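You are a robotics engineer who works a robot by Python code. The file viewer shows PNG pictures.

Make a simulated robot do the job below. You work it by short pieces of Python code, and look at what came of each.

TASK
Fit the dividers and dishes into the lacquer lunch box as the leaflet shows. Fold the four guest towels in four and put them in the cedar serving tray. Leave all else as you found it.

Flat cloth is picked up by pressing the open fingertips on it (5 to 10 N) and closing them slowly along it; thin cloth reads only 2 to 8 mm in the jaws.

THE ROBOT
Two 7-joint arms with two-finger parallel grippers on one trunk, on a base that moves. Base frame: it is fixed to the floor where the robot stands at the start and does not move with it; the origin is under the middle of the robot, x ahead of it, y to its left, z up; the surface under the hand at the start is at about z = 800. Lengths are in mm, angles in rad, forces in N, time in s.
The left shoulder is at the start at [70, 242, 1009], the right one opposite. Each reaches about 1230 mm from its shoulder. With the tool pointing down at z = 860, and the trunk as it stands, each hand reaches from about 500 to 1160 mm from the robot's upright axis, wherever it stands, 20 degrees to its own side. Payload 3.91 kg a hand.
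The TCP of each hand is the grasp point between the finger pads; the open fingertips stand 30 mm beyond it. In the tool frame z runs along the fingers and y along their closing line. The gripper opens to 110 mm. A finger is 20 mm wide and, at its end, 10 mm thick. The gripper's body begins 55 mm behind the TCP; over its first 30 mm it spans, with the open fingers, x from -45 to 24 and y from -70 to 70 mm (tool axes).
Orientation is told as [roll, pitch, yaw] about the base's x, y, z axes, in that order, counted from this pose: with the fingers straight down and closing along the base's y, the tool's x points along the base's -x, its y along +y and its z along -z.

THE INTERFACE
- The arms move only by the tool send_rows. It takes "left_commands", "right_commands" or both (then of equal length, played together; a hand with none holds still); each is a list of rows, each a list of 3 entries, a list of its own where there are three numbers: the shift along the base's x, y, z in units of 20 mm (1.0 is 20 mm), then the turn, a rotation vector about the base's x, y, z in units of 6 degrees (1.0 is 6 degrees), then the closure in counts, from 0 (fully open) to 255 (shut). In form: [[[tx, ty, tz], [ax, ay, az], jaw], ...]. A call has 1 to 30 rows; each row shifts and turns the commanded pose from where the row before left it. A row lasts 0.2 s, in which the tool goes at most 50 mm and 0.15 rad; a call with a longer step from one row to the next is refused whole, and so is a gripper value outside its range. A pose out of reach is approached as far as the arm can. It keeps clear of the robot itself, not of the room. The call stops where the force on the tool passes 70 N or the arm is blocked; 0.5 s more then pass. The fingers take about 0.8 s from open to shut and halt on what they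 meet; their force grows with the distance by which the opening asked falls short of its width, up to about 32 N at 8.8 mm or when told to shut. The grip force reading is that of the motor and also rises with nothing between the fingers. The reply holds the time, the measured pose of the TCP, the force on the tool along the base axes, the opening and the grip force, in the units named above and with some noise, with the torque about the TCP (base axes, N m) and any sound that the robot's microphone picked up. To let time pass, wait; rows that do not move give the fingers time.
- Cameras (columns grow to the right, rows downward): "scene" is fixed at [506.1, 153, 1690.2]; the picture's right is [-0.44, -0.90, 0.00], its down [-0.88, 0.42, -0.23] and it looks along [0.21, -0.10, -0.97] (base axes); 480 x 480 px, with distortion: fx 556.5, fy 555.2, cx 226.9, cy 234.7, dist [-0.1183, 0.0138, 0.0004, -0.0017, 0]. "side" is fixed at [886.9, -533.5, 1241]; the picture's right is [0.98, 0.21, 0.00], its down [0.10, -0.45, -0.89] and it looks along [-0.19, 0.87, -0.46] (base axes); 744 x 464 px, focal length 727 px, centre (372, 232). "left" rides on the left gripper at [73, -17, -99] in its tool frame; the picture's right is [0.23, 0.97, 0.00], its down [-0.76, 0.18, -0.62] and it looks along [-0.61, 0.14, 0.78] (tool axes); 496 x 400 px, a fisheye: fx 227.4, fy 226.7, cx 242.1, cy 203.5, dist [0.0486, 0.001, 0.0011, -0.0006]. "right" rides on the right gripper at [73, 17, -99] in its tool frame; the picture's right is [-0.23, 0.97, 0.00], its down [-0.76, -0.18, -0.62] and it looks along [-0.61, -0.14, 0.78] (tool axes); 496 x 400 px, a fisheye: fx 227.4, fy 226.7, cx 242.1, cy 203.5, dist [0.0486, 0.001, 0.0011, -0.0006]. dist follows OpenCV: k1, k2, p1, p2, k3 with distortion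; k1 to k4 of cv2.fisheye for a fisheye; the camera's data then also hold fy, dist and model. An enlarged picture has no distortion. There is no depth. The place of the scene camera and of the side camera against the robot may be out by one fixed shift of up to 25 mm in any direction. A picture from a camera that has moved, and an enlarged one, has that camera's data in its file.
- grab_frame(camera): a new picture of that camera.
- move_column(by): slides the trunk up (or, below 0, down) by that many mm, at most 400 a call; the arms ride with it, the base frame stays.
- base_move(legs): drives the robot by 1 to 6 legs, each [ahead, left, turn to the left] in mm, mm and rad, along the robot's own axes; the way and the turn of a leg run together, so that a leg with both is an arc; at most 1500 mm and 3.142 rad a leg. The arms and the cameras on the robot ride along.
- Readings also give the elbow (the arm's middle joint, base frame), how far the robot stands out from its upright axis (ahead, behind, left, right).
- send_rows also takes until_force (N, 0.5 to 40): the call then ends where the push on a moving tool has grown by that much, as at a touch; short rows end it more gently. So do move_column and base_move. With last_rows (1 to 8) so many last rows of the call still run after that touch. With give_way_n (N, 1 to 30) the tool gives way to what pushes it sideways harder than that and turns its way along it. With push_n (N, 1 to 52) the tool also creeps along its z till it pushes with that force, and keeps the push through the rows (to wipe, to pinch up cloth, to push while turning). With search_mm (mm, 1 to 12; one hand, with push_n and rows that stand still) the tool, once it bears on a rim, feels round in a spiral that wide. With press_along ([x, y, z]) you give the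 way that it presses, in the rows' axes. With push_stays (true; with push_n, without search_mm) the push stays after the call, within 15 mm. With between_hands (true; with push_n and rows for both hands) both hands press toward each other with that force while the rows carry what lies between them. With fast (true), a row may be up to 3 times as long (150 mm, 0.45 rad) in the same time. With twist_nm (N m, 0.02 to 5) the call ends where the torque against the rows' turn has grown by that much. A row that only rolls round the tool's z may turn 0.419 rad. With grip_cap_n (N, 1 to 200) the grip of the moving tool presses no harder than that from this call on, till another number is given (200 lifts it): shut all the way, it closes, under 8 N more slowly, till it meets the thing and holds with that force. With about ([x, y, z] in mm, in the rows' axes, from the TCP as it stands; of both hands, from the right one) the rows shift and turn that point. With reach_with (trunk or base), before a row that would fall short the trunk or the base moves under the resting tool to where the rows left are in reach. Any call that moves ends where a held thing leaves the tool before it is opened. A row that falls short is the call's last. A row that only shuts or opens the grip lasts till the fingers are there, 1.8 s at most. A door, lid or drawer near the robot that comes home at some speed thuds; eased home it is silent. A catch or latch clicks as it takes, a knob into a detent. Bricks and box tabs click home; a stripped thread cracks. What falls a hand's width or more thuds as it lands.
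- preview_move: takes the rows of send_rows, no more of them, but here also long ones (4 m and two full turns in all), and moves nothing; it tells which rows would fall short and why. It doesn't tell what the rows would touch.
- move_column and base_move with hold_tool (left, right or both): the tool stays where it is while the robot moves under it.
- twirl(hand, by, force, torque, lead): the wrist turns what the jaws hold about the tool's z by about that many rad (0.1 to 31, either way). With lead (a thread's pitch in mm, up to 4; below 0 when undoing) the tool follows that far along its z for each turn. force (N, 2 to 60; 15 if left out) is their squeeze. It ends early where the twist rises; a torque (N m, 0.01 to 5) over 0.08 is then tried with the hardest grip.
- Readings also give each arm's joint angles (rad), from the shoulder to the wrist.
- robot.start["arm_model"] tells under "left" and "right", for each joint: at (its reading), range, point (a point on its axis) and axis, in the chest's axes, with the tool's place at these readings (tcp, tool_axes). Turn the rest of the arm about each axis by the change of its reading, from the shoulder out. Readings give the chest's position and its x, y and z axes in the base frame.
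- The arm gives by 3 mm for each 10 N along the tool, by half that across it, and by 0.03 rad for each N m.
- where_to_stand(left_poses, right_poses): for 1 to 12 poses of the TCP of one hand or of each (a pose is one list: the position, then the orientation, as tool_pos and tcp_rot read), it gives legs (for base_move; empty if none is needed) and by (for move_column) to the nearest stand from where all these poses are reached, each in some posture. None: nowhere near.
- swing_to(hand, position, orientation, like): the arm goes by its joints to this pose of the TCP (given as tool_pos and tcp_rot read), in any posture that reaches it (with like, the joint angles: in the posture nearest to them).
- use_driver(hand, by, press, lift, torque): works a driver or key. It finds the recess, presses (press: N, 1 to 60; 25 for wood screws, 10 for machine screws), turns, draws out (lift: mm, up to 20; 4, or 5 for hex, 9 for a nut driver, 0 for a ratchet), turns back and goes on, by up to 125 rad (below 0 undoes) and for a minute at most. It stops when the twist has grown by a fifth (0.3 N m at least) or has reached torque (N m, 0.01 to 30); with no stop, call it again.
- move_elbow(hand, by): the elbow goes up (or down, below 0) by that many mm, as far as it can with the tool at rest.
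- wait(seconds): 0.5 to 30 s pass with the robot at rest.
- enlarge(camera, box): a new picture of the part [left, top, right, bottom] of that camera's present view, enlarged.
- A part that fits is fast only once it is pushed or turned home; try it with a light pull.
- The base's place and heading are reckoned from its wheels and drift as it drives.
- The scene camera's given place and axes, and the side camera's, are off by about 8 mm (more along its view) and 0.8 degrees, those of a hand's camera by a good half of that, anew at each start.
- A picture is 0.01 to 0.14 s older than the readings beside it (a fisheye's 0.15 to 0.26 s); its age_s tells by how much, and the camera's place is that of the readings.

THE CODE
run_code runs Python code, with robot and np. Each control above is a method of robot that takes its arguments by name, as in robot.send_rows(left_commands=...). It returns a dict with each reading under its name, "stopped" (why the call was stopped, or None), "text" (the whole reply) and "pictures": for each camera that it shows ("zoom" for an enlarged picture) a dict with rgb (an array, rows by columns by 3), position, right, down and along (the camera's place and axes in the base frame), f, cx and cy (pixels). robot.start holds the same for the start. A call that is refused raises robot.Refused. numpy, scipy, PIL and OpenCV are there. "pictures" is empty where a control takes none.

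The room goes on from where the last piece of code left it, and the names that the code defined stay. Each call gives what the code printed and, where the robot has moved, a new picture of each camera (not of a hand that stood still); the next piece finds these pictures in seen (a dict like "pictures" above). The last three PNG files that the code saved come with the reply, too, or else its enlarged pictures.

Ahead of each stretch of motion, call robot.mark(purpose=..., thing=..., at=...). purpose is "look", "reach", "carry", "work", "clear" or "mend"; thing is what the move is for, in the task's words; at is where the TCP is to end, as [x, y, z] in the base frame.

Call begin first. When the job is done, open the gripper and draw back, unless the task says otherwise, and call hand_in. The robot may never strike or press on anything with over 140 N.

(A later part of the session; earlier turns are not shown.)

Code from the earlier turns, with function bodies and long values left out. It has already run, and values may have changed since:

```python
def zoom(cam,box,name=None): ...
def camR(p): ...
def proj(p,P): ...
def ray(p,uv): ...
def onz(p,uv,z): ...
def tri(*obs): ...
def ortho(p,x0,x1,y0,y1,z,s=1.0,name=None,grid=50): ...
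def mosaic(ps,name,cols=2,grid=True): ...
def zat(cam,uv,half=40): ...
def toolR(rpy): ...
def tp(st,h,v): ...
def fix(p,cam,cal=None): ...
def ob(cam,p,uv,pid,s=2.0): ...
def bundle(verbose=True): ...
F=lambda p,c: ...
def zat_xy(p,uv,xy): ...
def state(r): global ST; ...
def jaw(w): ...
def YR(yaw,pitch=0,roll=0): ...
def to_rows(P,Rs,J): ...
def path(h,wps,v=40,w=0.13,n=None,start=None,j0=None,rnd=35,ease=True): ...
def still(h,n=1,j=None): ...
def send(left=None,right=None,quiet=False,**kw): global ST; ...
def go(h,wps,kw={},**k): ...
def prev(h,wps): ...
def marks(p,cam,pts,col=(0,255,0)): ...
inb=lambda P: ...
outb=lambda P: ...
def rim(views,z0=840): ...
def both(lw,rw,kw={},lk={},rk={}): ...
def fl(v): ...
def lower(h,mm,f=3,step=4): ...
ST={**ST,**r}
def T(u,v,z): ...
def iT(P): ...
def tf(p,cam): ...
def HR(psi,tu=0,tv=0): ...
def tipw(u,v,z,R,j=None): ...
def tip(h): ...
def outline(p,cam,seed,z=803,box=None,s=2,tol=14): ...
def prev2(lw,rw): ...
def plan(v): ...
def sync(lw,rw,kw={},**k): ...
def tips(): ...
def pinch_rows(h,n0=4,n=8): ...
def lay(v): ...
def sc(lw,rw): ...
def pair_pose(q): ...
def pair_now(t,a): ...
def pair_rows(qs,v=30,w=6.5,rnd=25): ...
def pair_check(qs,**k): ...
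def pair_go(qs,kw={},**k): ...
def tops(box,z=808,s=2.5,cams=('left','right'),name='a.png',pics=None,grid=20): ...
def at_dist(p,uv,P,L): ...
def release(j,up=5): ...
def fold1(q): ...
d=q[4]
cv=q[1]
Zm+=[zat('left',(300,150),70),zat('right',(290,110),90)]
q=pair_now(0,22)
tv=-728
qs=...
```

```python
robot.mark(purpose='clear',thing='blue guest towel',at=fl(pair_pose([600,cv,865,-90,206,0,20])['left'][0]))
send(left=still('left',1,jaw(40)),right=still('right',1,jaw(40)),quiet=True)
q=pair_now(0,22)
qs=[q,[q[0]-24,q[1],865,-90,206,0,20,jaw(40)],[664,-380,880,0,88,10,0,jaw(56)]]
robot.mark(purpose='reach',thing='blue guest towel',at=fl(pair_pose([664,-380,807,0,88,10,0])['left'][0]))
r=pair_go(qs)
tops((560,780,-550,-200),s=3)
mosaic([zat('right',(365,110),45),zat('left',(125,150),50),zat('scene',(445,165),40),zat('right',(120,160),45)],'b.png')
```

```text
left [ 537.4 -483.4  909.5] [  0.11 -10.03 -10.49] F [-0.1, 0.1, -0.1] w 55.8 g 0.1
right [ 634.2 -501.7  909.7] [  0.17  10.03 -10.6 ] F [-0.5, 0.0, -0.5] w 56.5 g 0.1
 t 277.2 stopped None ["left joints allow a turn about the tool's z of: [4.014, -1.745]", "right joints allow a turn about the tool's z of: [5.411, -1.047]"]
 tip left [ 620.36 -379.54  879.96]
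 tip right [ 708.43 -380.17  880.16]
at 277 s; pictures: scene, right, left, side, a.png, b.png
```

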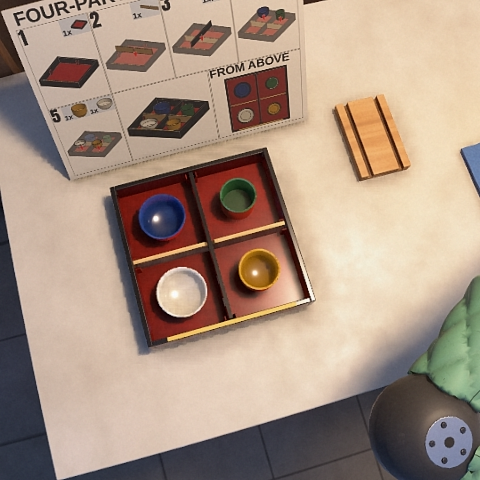

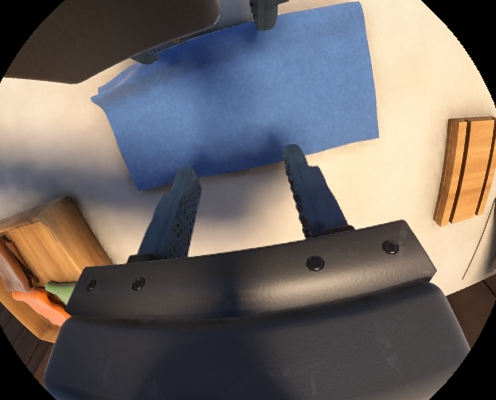

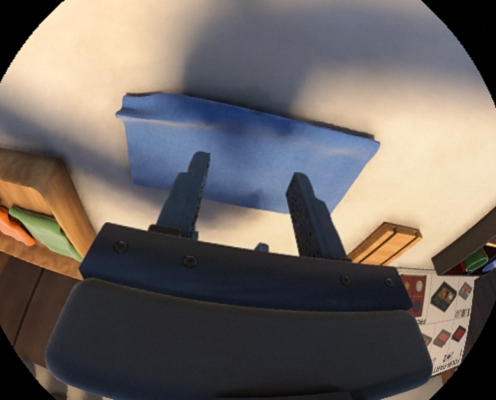

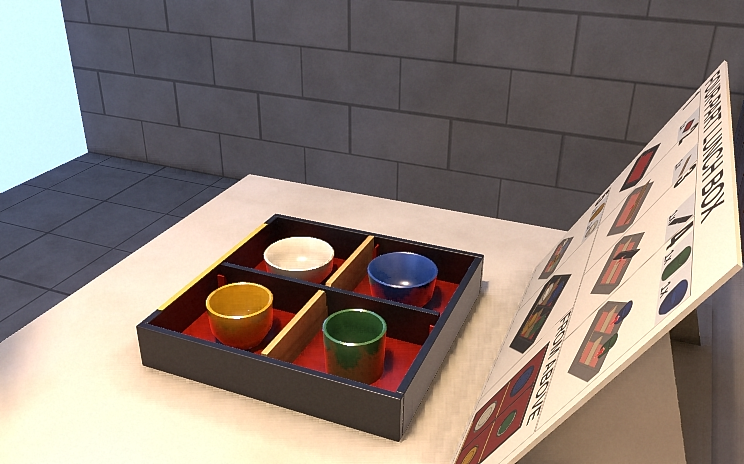

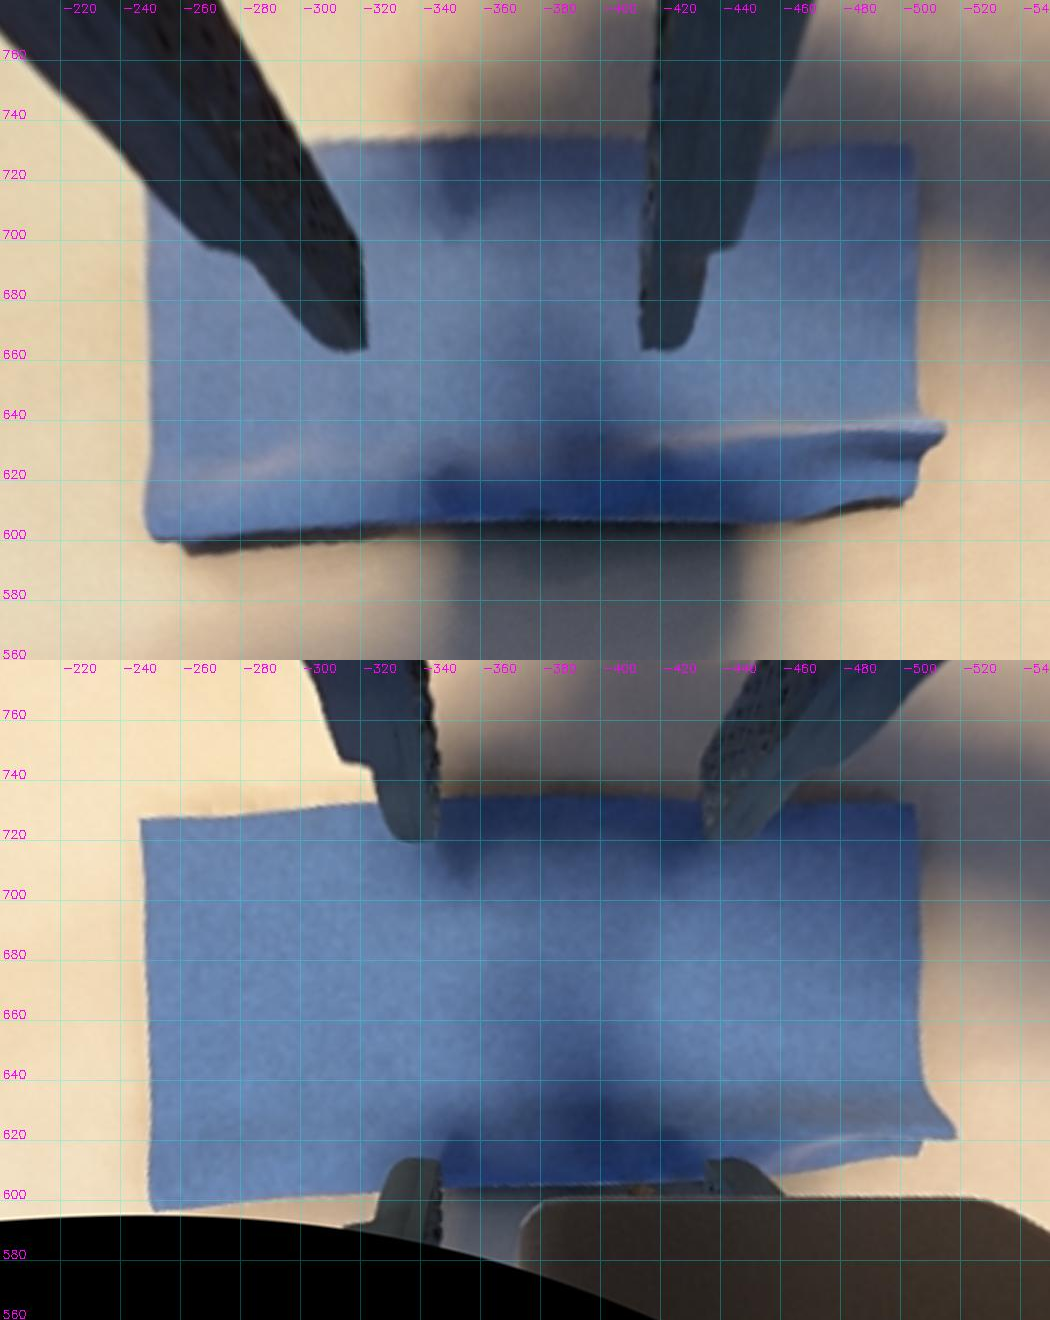

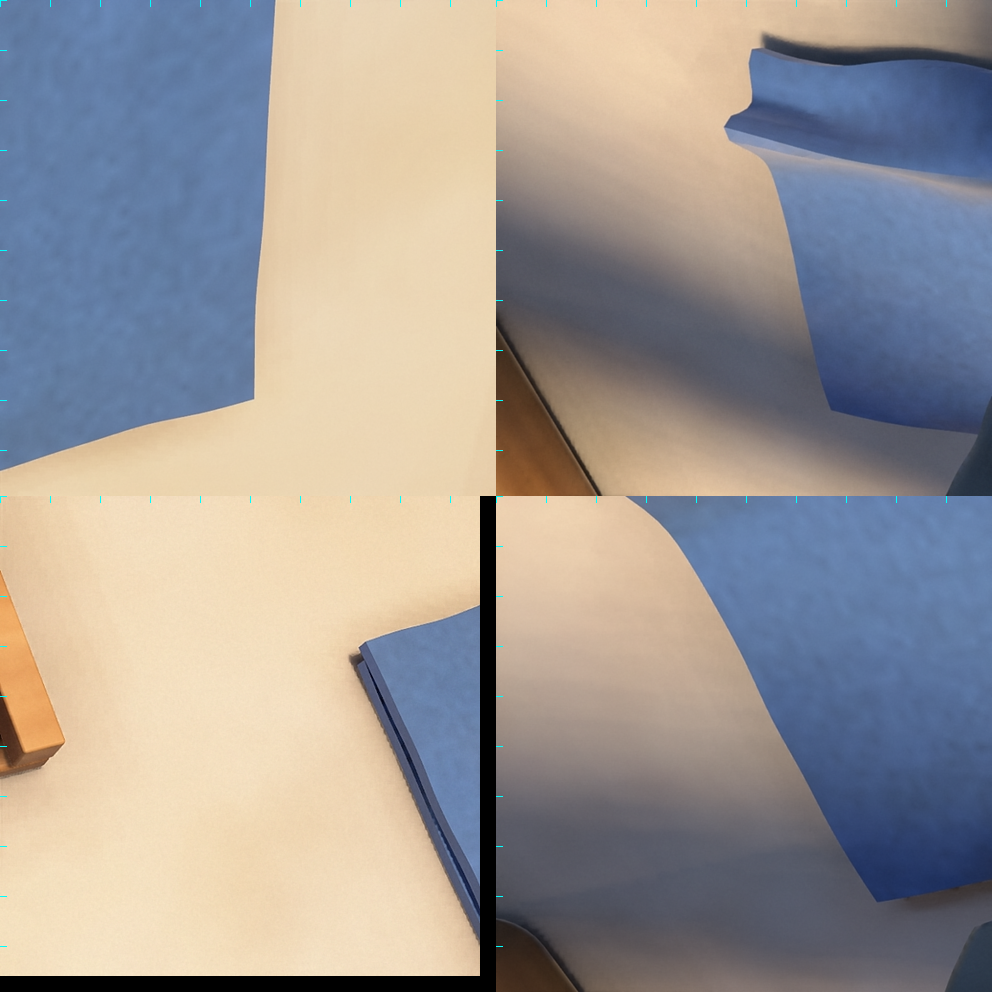

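```python
q=pair_now(10,0); q2=[666,-383.5,816,1.5,84,10,0,jaw(56)]
r=pair_go([q,q2],v=25)
robot.mark(purpose='work',thing='blue guest towel',at=fl(pair_pose(q2)['left'][0]-[0,0,8]))
r=send(left=pinch_rows('left',3,8),right=pinch_rows('right',3,8),push_n=7); tips()
tops((560,780,-550,-200),s=3)
mosaic([zat('left',(250,150),70),zat('right',(240,150),70)],'b.png')
```

```text
left [ 540.2 -489.3  845.4] [ 0.   -9.91 -9.  ] F [0.2, 0.1, 0.0] w 55.8 g 0.0
right [ 632.9 -502.9  845.6] [ 0.   10.2  -8.71] F [-0.5, 0.3, -0.3] w 56.5 g 0.1
 t 278.5 stopped None ["left joints allow a turn about the tool's z of: [4.189, -1.745]", "right joints allow a turn about the tool's z of: [5.411, -1.047]"]
 tip left [ 624.11 -384.77  815.85]
 tip right [ 707.27 -381.85  816.07]
left [ 542.1 -489.6  836.6] [  0.   -10.31  -8.82] F [1.4, 0.2, 8.7] w 9.4 g 31.8
right [ 631.9 -502.8  837.5] [-0.29  9.8  -8.82] F [-1.1, 0.0, 6.7] w 10.1 g 31.4
 t 281.7 stopped None ["left joints allow a turn about the tool's z of: [4.189, -1.745]", "right joints allow a turn about the tool's z of: [5.411, -1.047]"]
 tip left [ 626.24 -384.7   807.08]
 tip right [ 706.48 -382.06  807.94]
at 282 s; pictures: scene, right, left, side, a.png, b.png
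```

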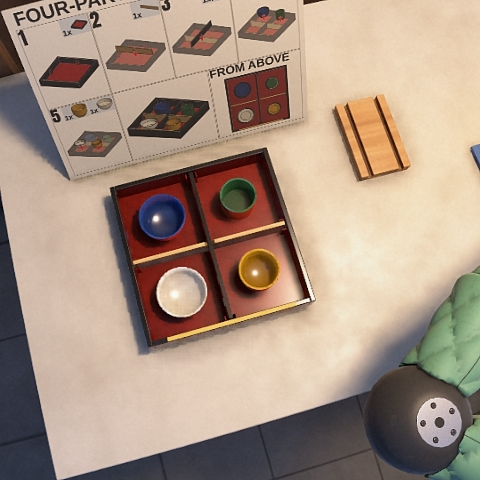

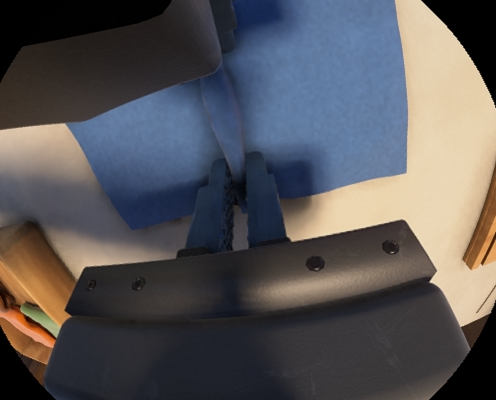

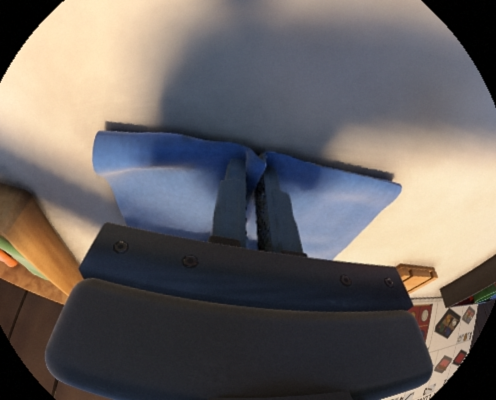

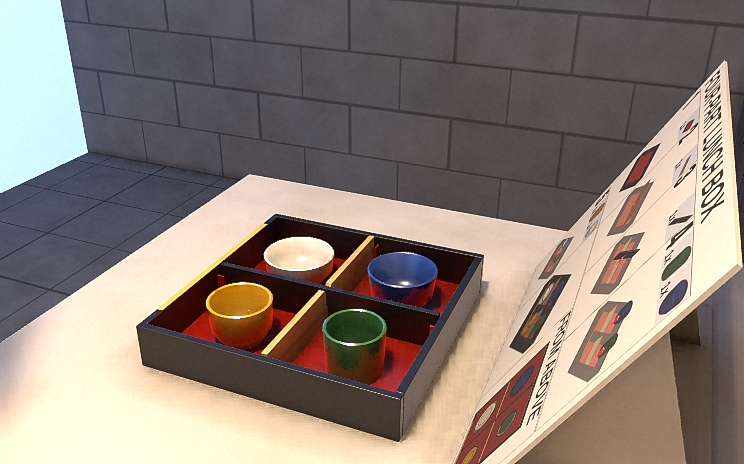

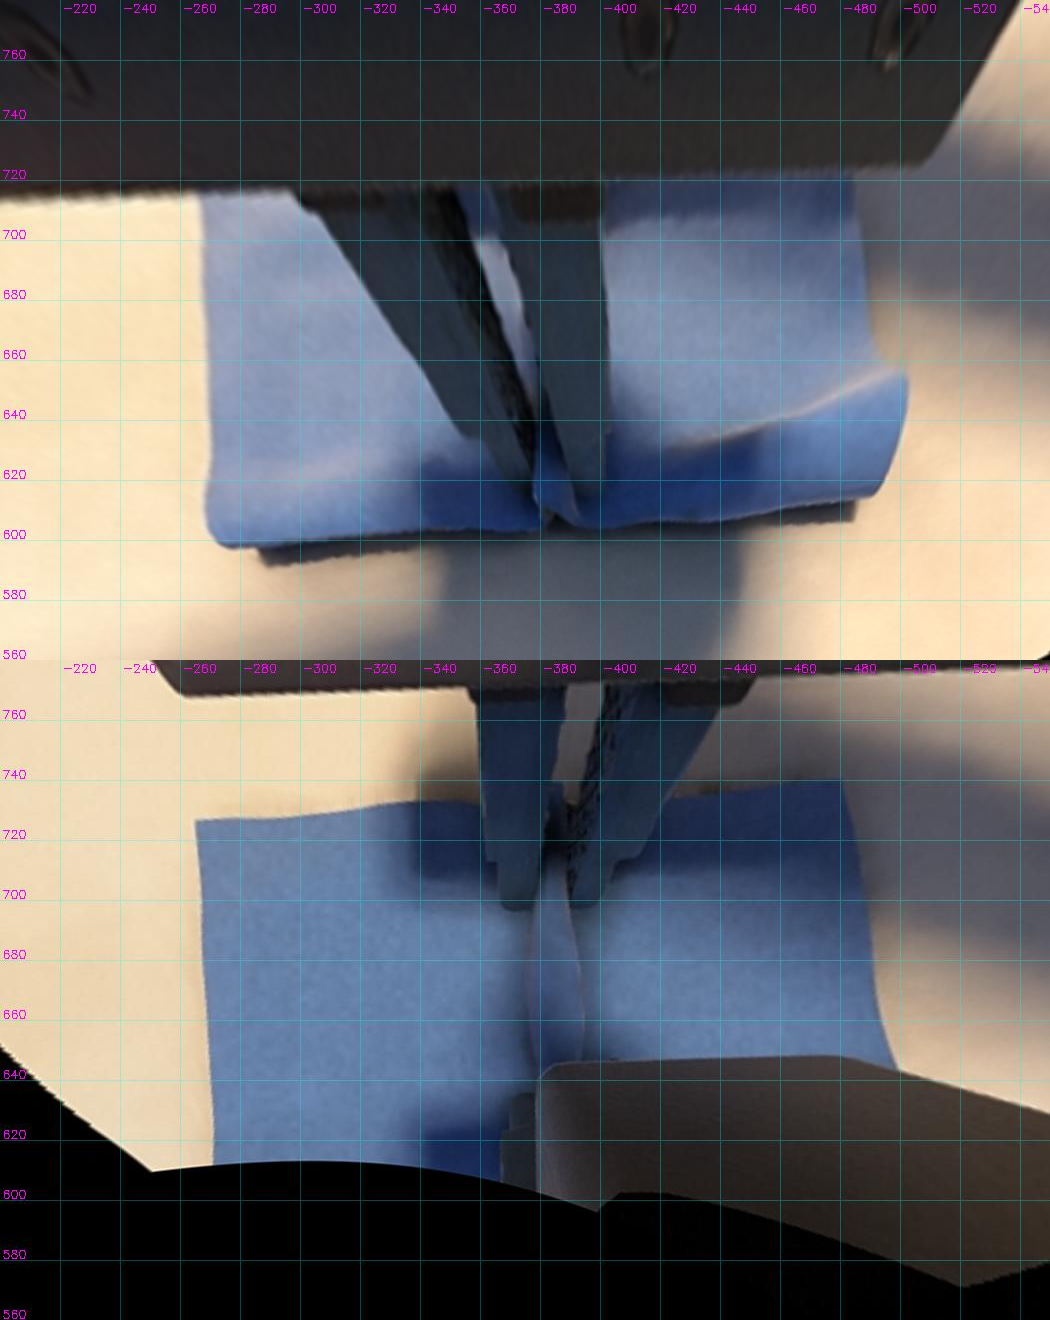

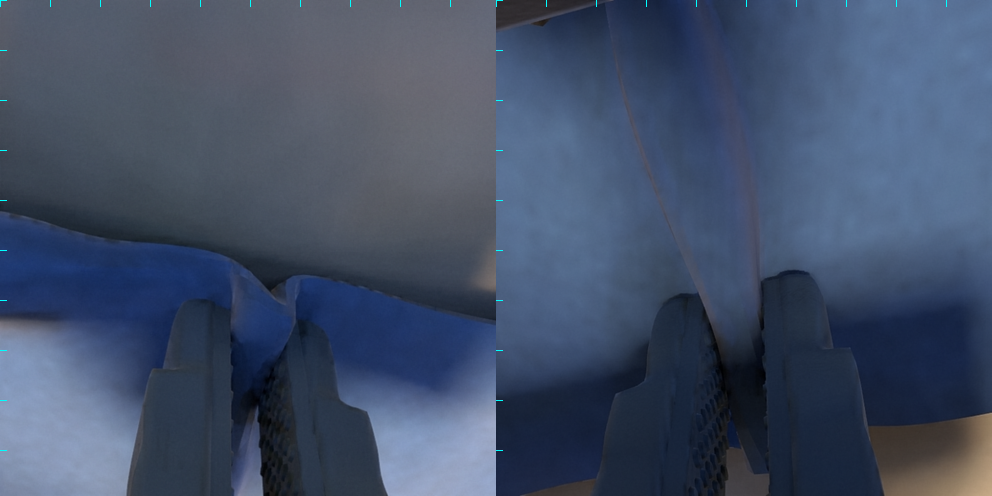

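```python
q=pair_now(10,0); d=q[4]; cv=-728
qs=[q,[q[0],q[1],850,q[3],d,10,0,255],[655,-400,940,-8,d,10,0,255],[615,-600,940,-75,d,10,-3,255],[630,cv,934,-90,d,10,-10,255],[660,cv,932,-90,d,10,-13,255]]
c=pair_check(qs,v=33,rnd=35); print(c); assert 'every row' in c[1]
robot.mark(purpose='carry',thing='blue guest towel',at=fl(pair_pose([843,cv,827,-90,d,10,-24])['left'][0]))
r=pair_go(qs,v=33,rnd=35)
Zn=[zat('left',(250,125),80),zat('right',(240,130),80)]
q=pair_now(10,-13)
qs=[q,[725,cv,928,-90,d,10,-20,255],[800,cv,897,-90,d,10,-24,255]]
c=pair_check(qs+[[843,cv,826,-90,d,10,-24,255]],v=16); print(c); assert 'every row' in c[1]
r=pair_go(qs,v=16)
mosaic(Zn+[zat('left',(230,125),80),zat('right',(220,130),80)],'a.png')
Zg2=[zat('left',(390,170),70),zat('right',(400,110),70)]; mosaic(Zg2,'b.png')
```

```text
(21, 'every row is in reach')
left [ 534.4 -790.3  956.7] [-13.01  -9.51 -97.92] F [-0.5, -3.3, 0.4] w 7.6 g 27.2
right [ 517.  -880.8  958. ] [ -12.72    9.97 -102.39] F [-0.2, 3.0, -0.9] w 7.6 g 23.9
 t 287.1 stopped None ["left joints allow a turn about the tool's z of: [2.793, -3.84]", "right joints allow a turn about the tool's z of: [4.014, -2.443]"]
 tip left [ 660.49 -687.18  927.87]
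 tip right [ 659.67 -768.92  929.18]
(17, 'every row is in reach')
left [ 676.8 -817.   923.4] [-24.58  -9.   -96.31] F [-0.3, -0.6, 0.1] w 7.2 g 26.8
right [ 661.1 -904.7  922.8] [ -24.52    9.28 -104.51] F [-1.3, -0.1, -1.1] w 7.6 g 23.5
 t 292.1 stopped None ["left joints allow a turn about the tool's z of: [2.443, -3.84]", "right joints allow a turn about the tool's z of: [4.189, -2.269]"]
 tip left [ 799.76 -688.02  896.45]
 tip right [ 800.04 -766.69  895.86]
at 292 s; pictures: scene, right, left, side, a.png, b.png
```

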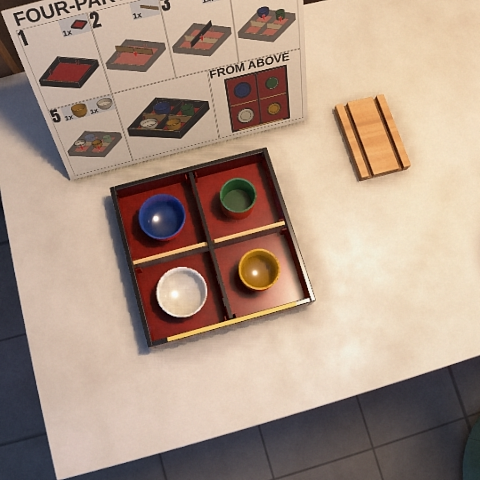

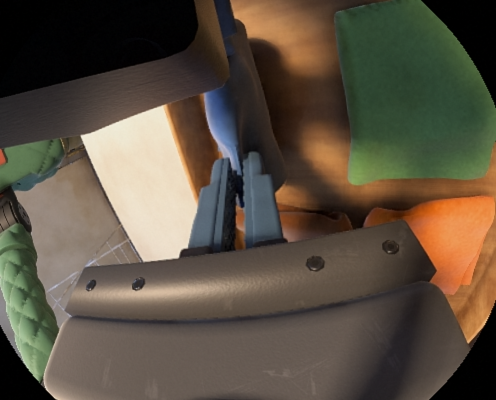

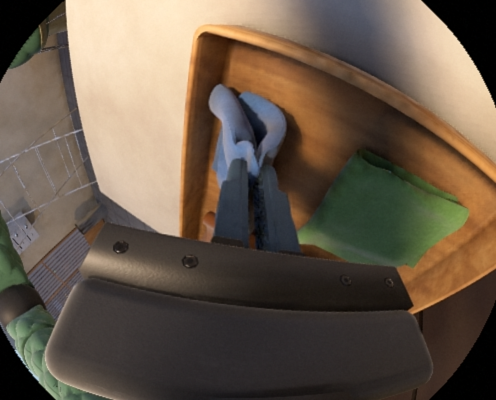

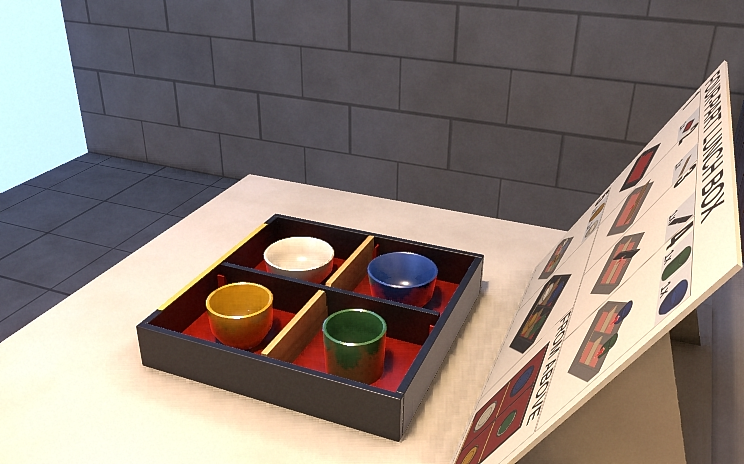

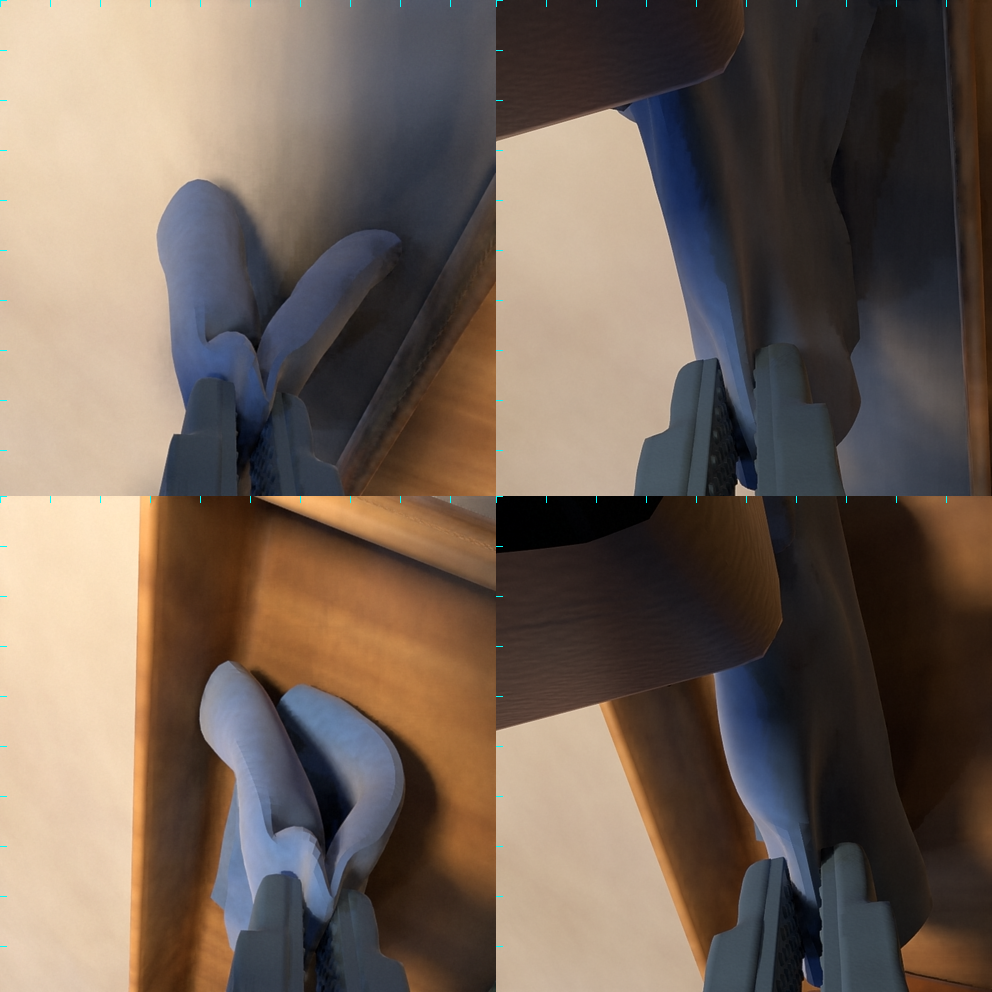

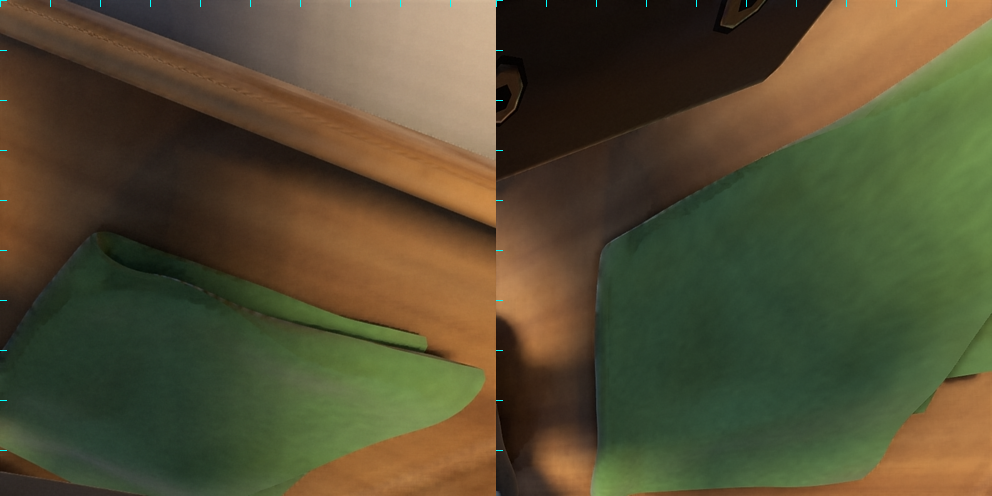

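```python
q=pair_now(10,-24)
r=pair_go([q,[833,cv,862,-90,d,10,-24,255],[844,cv,829,-90,d,10,-24,255]],v=13,rnd=14)
Zs=[zat('left',(190,125),90),zat('right',(180,130),90)]
robot.mark(purpose='clear',thing='blue guest towel',at=fl(pair_pose([870,cv,950,-90,110,8,5])['left'][0]))
release(jaw(34),up=6)
q=pair_now(10,-24)
qs=[q,[q[0]+20,q[1],875,-90,d,10,-20,jaw(34)],[880,cv,950,-90,120,7,5,jaw(56)]]
c=pair_check(qs,v=22); print(c); assert 'every row' in c[1]
r=pair_go(qs,v=22)
tops((700,1060,-1030,-630),z=818,s=2.2)
Zp=[zat('left',(240,140),110),zat('right',(240,110),110)]
mosaic(Zs+Zp,'b.png')
```

```text
left [ 720.1 -824.7  857.3] [-24.18  -9.11 -96.43] F [-0.3, -1.4, 0.7] w 7.2 g 26.1
right [ 703.9 -914.2  857.2] [ -24.52    9.28 -104.51] F [-0.8, 0.7, -0.2] w 7.6 g 23.0
 t 294.3 stopped None ["left joints allow a turn about the tool's z of: [2.269, -3.84]", "right joints allow a turn about the tool's z of: [4.189, -2.094]"]
 tip left [ 843.92 -687.89  830.28]
 tip right [ 843.85 -768.38  830.26]
(7, 'every row is in reach')
left [ 744.8 -810.1  980.7] [   4.81   -7.1  -101.07] F [-0.1, 0.0, 0.3] w 56.2 g 0.1
right [ 721.5 -934.9  980.3] [  4.81   6.88 -99.52] F [-0.7, 0.3, -0.4] w 56.5 g 0.0
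 t 297.5 stopped None ["left joints allow a turn about the tool's z of: [2.269, -3.665]", "right joints allow a turn about the tool's z of: [4.189, -2.094]"]
 tip left [ 880.05 -667.69  951.04]
 tip right [ 879.43 -787.3   950.62]
at 298 s; pictures: scene, right, left, side, a.png, b.png
```

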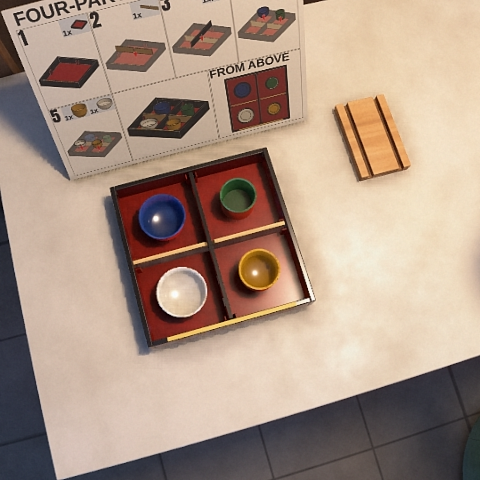

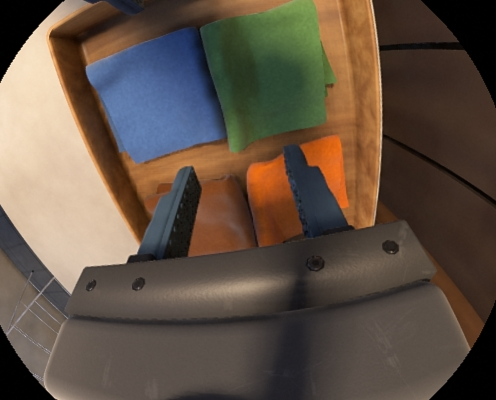

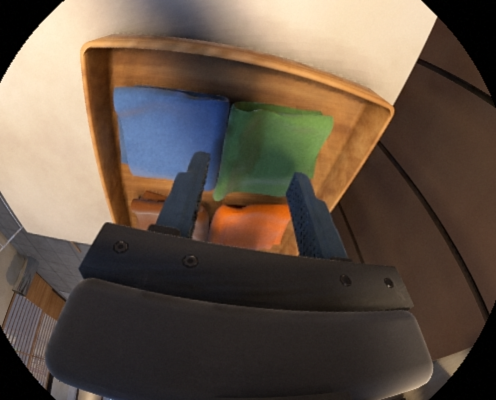

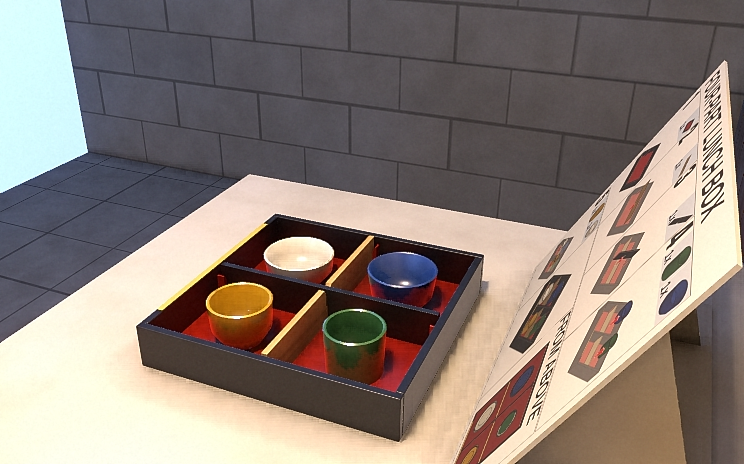

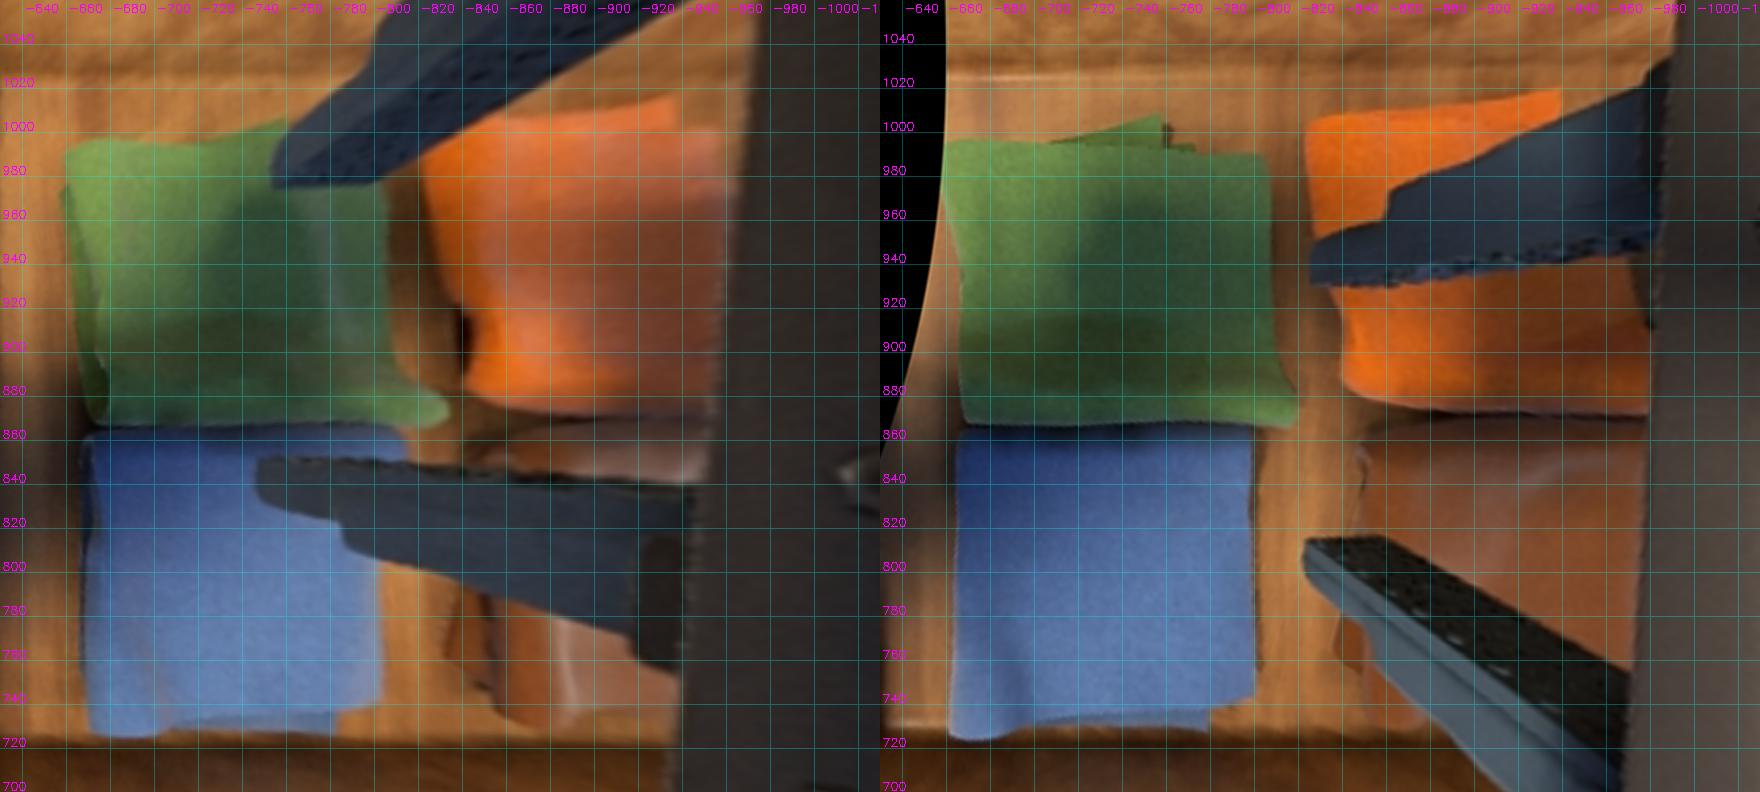

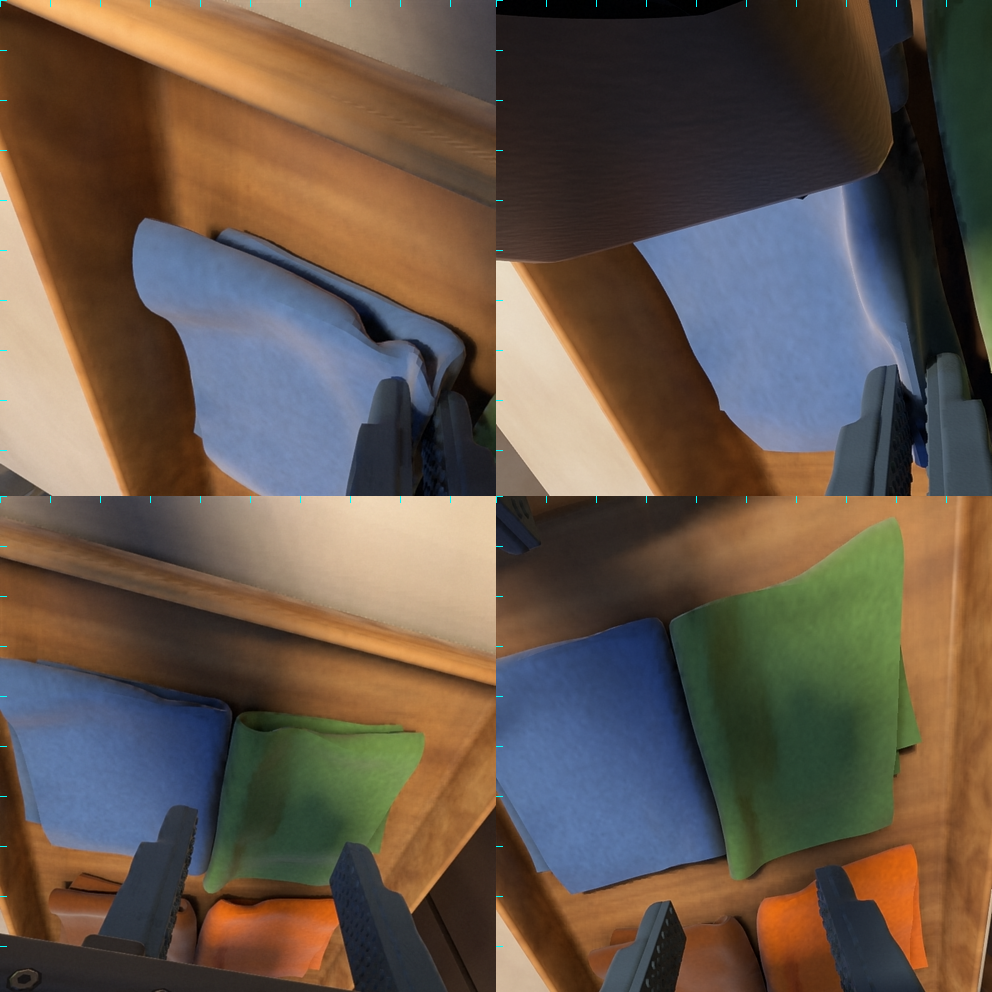

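```python
Zt=[zat(h,proj(tf(seen[h],h),[(985,-672,825)])[0],28) for h in('left','right')]
Zu=[zat(h,proj(tf(seen[h],h),[(985,-780,818)])[0],28) for h in('left','right')]
def marksT(p,cam,pts): return marks(p,cam,[T(*x) for x in pts])
pts=[(u,v,820) for u in(960,980,1000) for v in(-660,-680,-700)]
mosaic([marksT(z,h,pts) for z,h in zip(Zt,('left','right'))]+Zu,'a.png')
```

```text
at 298 s; pictures: a.png
```

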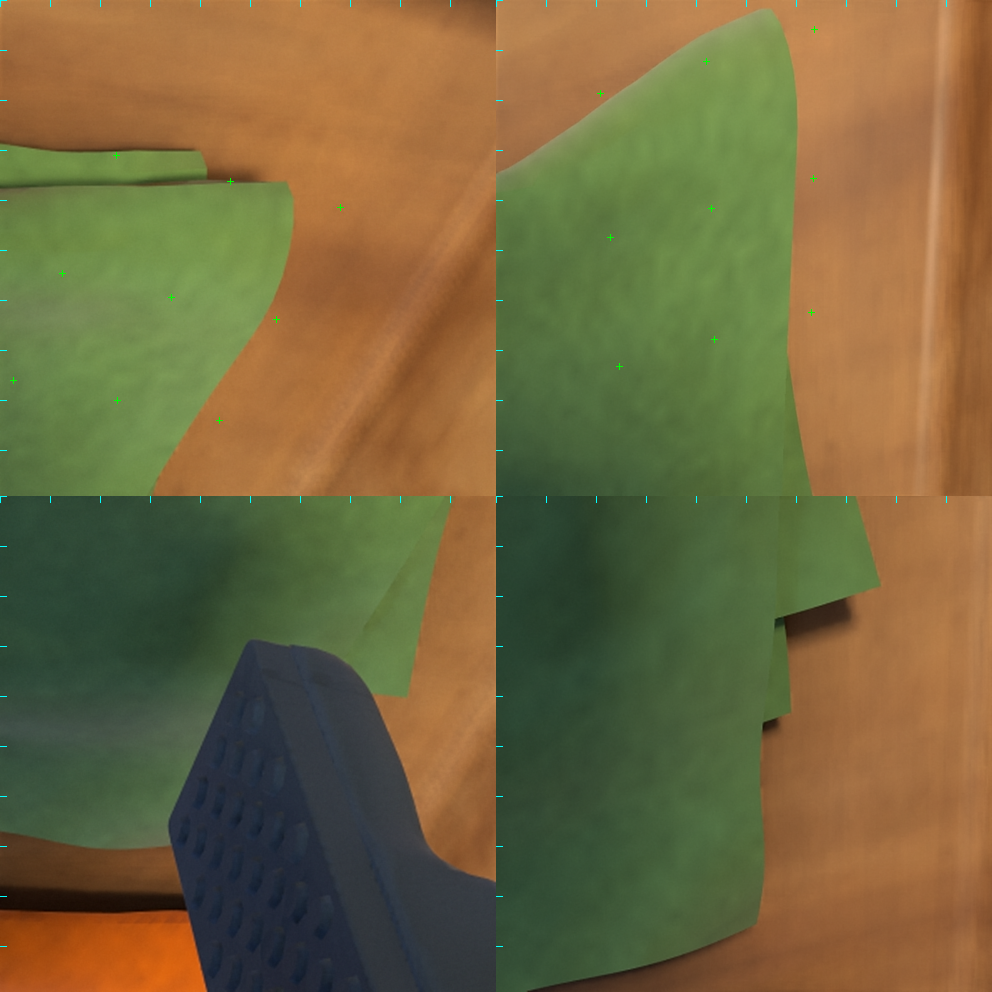

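```python
print(tri((tf(Zt[0],'left'),(289,183)),(tf(Zt[1],'right'),(274,10))), onz(tf(Zt[0],'left'),(200,152),811))
lw=[tipw(985,-669,900,HR(0,15),jaw(34)),tipw(992,-669,850,HR(0,15))]
rw=[tipw(800,-830,960,HR(-60,5),jaw(50)),tipw(640,-800,950,HR(0),jaw(40))]
c=sc(lw+[tipw(992,-669,815,HR(0,15)),tipw(930,-669,960,HR(0,15)),tipw(850,-640,1130,HR(0,15)),tipw(600,-450,1130,HR(0,0)),tipw(450,-450,1080,HR(0,0)),tipw(690,-450,815,HR(0,-15))],rw+[rw[-1]]*6); print(c); assert 'every' in c
robot.mark(purpose='mend',thing='green guest towel',at=fl(tipw(992,-669,815,HR(0,15))[0]))
L=path('left',lw,v=25,w=0.1); R=path('right',rw,v=35,w=0.13); L=still('left',2)+L
n=max(len(L),len(R)); L+=[[[0,0,0],[0,0,0],L[-1][2]]]*(n-len(L)); R+=[[[0,0,0],[0,0,0],R[-1][2]]]*(n-len(R))
c=robot.preview_move(left_commands=L,right_commands=R)['text']; print(n,c); assert 'every' in c
r=send(left=L,right=R); tips()
tops((920,1040,-760,-610),z=822,s=6,cams=('left',),grid=10)
mosaic([zat('left',(255,150),60)],'b.png',cols=1)
```

```text
(array([ 989.48, -657.21,  822.71]), [1.3, 1.3]) [ 977.45 -659.56  811.  ]
every row is in reach
22 every row is in reach
left [ 848.5 -834.7  877.8] [  0.52 -14.78 -10.43] F [-0.1, 0.3, 0.0] w 34.2 g 0.1
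right [ 487.5 -902.4  979.8] [  0.57   0.   -10.49] F [-0.2, 0.2, -0.1] w 40.7 g 0.1
 t 302.4 stopped None ["left joints allow a turn about the tool's z of: [3.665, -2.094]", "right joints allow a turn about the tool's z of: [5.236, -0.873]"]
 tip left [ 991.66 -669.38  848.79]
 tip right [ 640.92 -800.45  949.8 ]
at 302 s; pictures: scene, right, left, side, a.png, b.png
```

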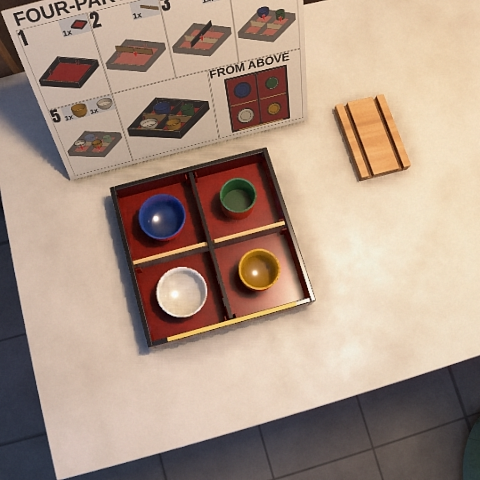

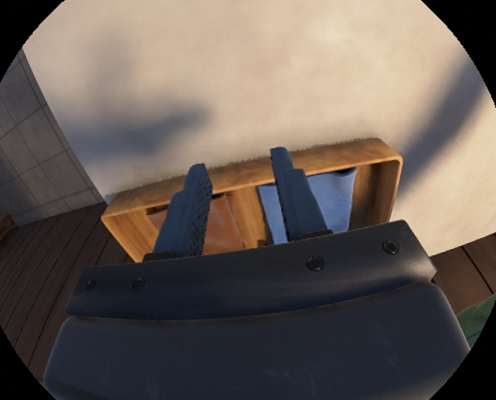

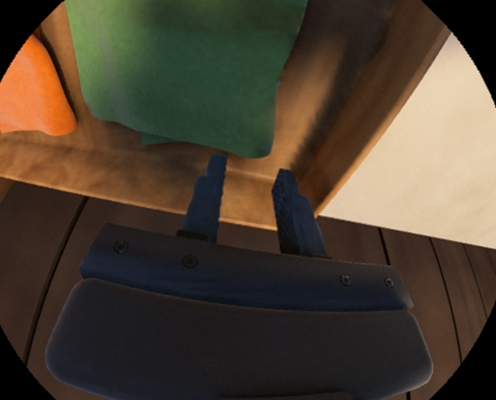

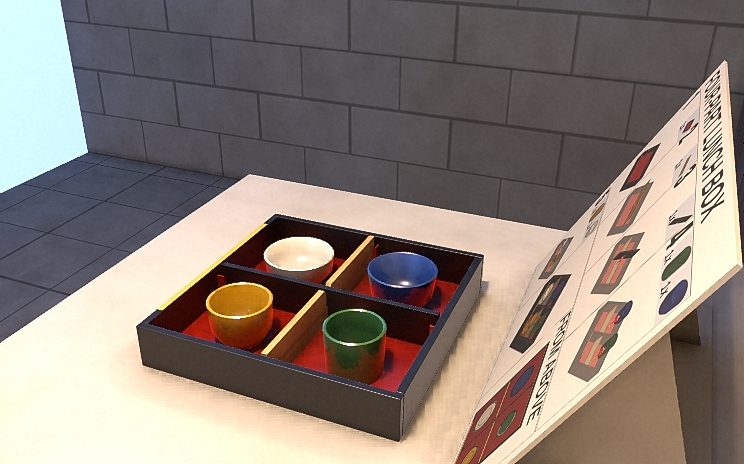

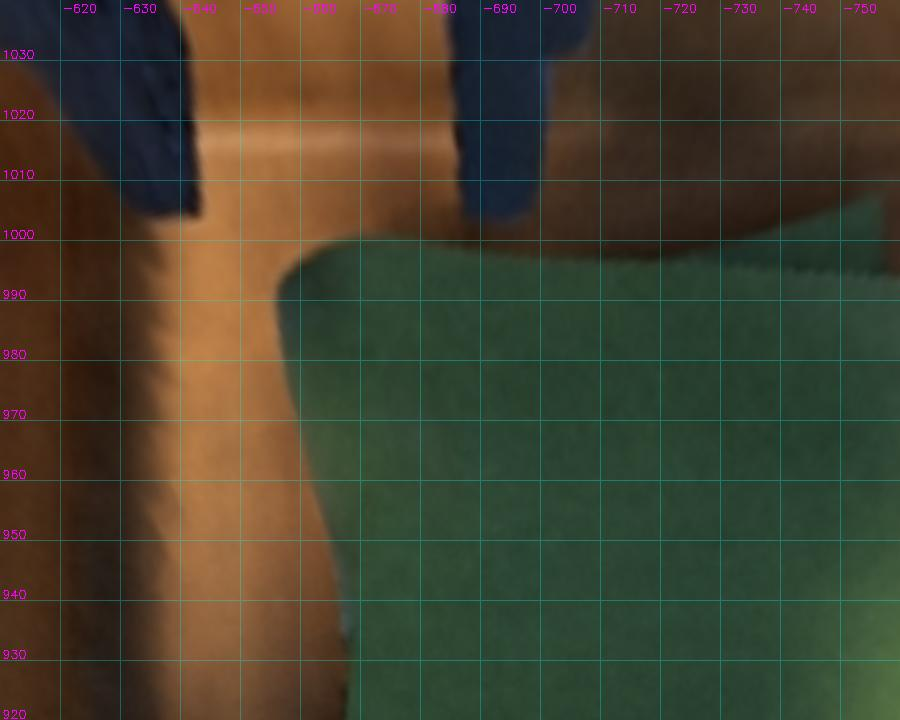

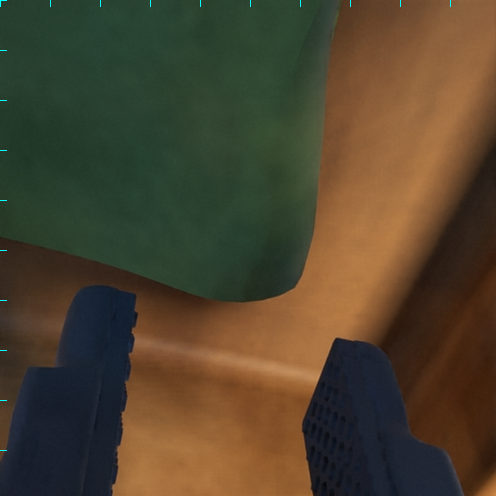

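```python
r=go('left',[tipw(991,-669,816,HR(0,15))],v=6,kw=dict(until_force=4)); tips()
r=send(left=pinch_rows('left',0,4)); 
Zv=[zat('left',(255,140),60)]
t=tip('left')
r=go('left',[tipw(t[0]-2,t[1],t[2]+20,HR(0,15)),tipw(965,t[1],890,HR(0,15))],v=14,rnd=14); tips()
mosaic(Zv+[zat('left',(240,120),100)],'b.png')
```

```text
left [ 847.6 -834.2  847.6] [ -0.23 -15.07 -10.2 ] F [0.8, 0.0, 3.2] w 34.2 g 0.0
 t 304.8 stopped stopped in row 7 (left hand): the force on the tool changed by as much as was asked; the commanded pose now lies on the row's line, as far along as the tool got ["left joints allow a turn about the tool's z of: [3.665, -2.094]", "stopped in row 7 (left hand): the force on the tool changed by as much as was asked; the commanded pose now lies on the row's line, as far along as the tool got"]
 tip left [ 990.83 -669.4   818.63]
 tip right [ 641.22 -800.4   949.6 ]
left [ 847.7 -834.6  847.6] [ -0.23 -15.01 -10.08] F [0.4, 0.0, 1.8] w 6.8 g 17.3
 t 311.2 stopped None ["left joints allow a turn about the tool's z of: [3.665, -2.094]"]
left [ 822.3 -829.7  918.1] [ -0.11 -15.13 -10.49] F [0.2, 0.1, 0.1] w 6.8 g 15.9
 t 312.9 stopped None ["left joints allow a turn about the tool's z of: [3.84, -2.094]"]
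 tip left [ 965.17 -669.48  889.14]
 tip right [ 641.14 -800.51  949.7 ]
at 313 s; pictures: scene, left, side, b.png
```

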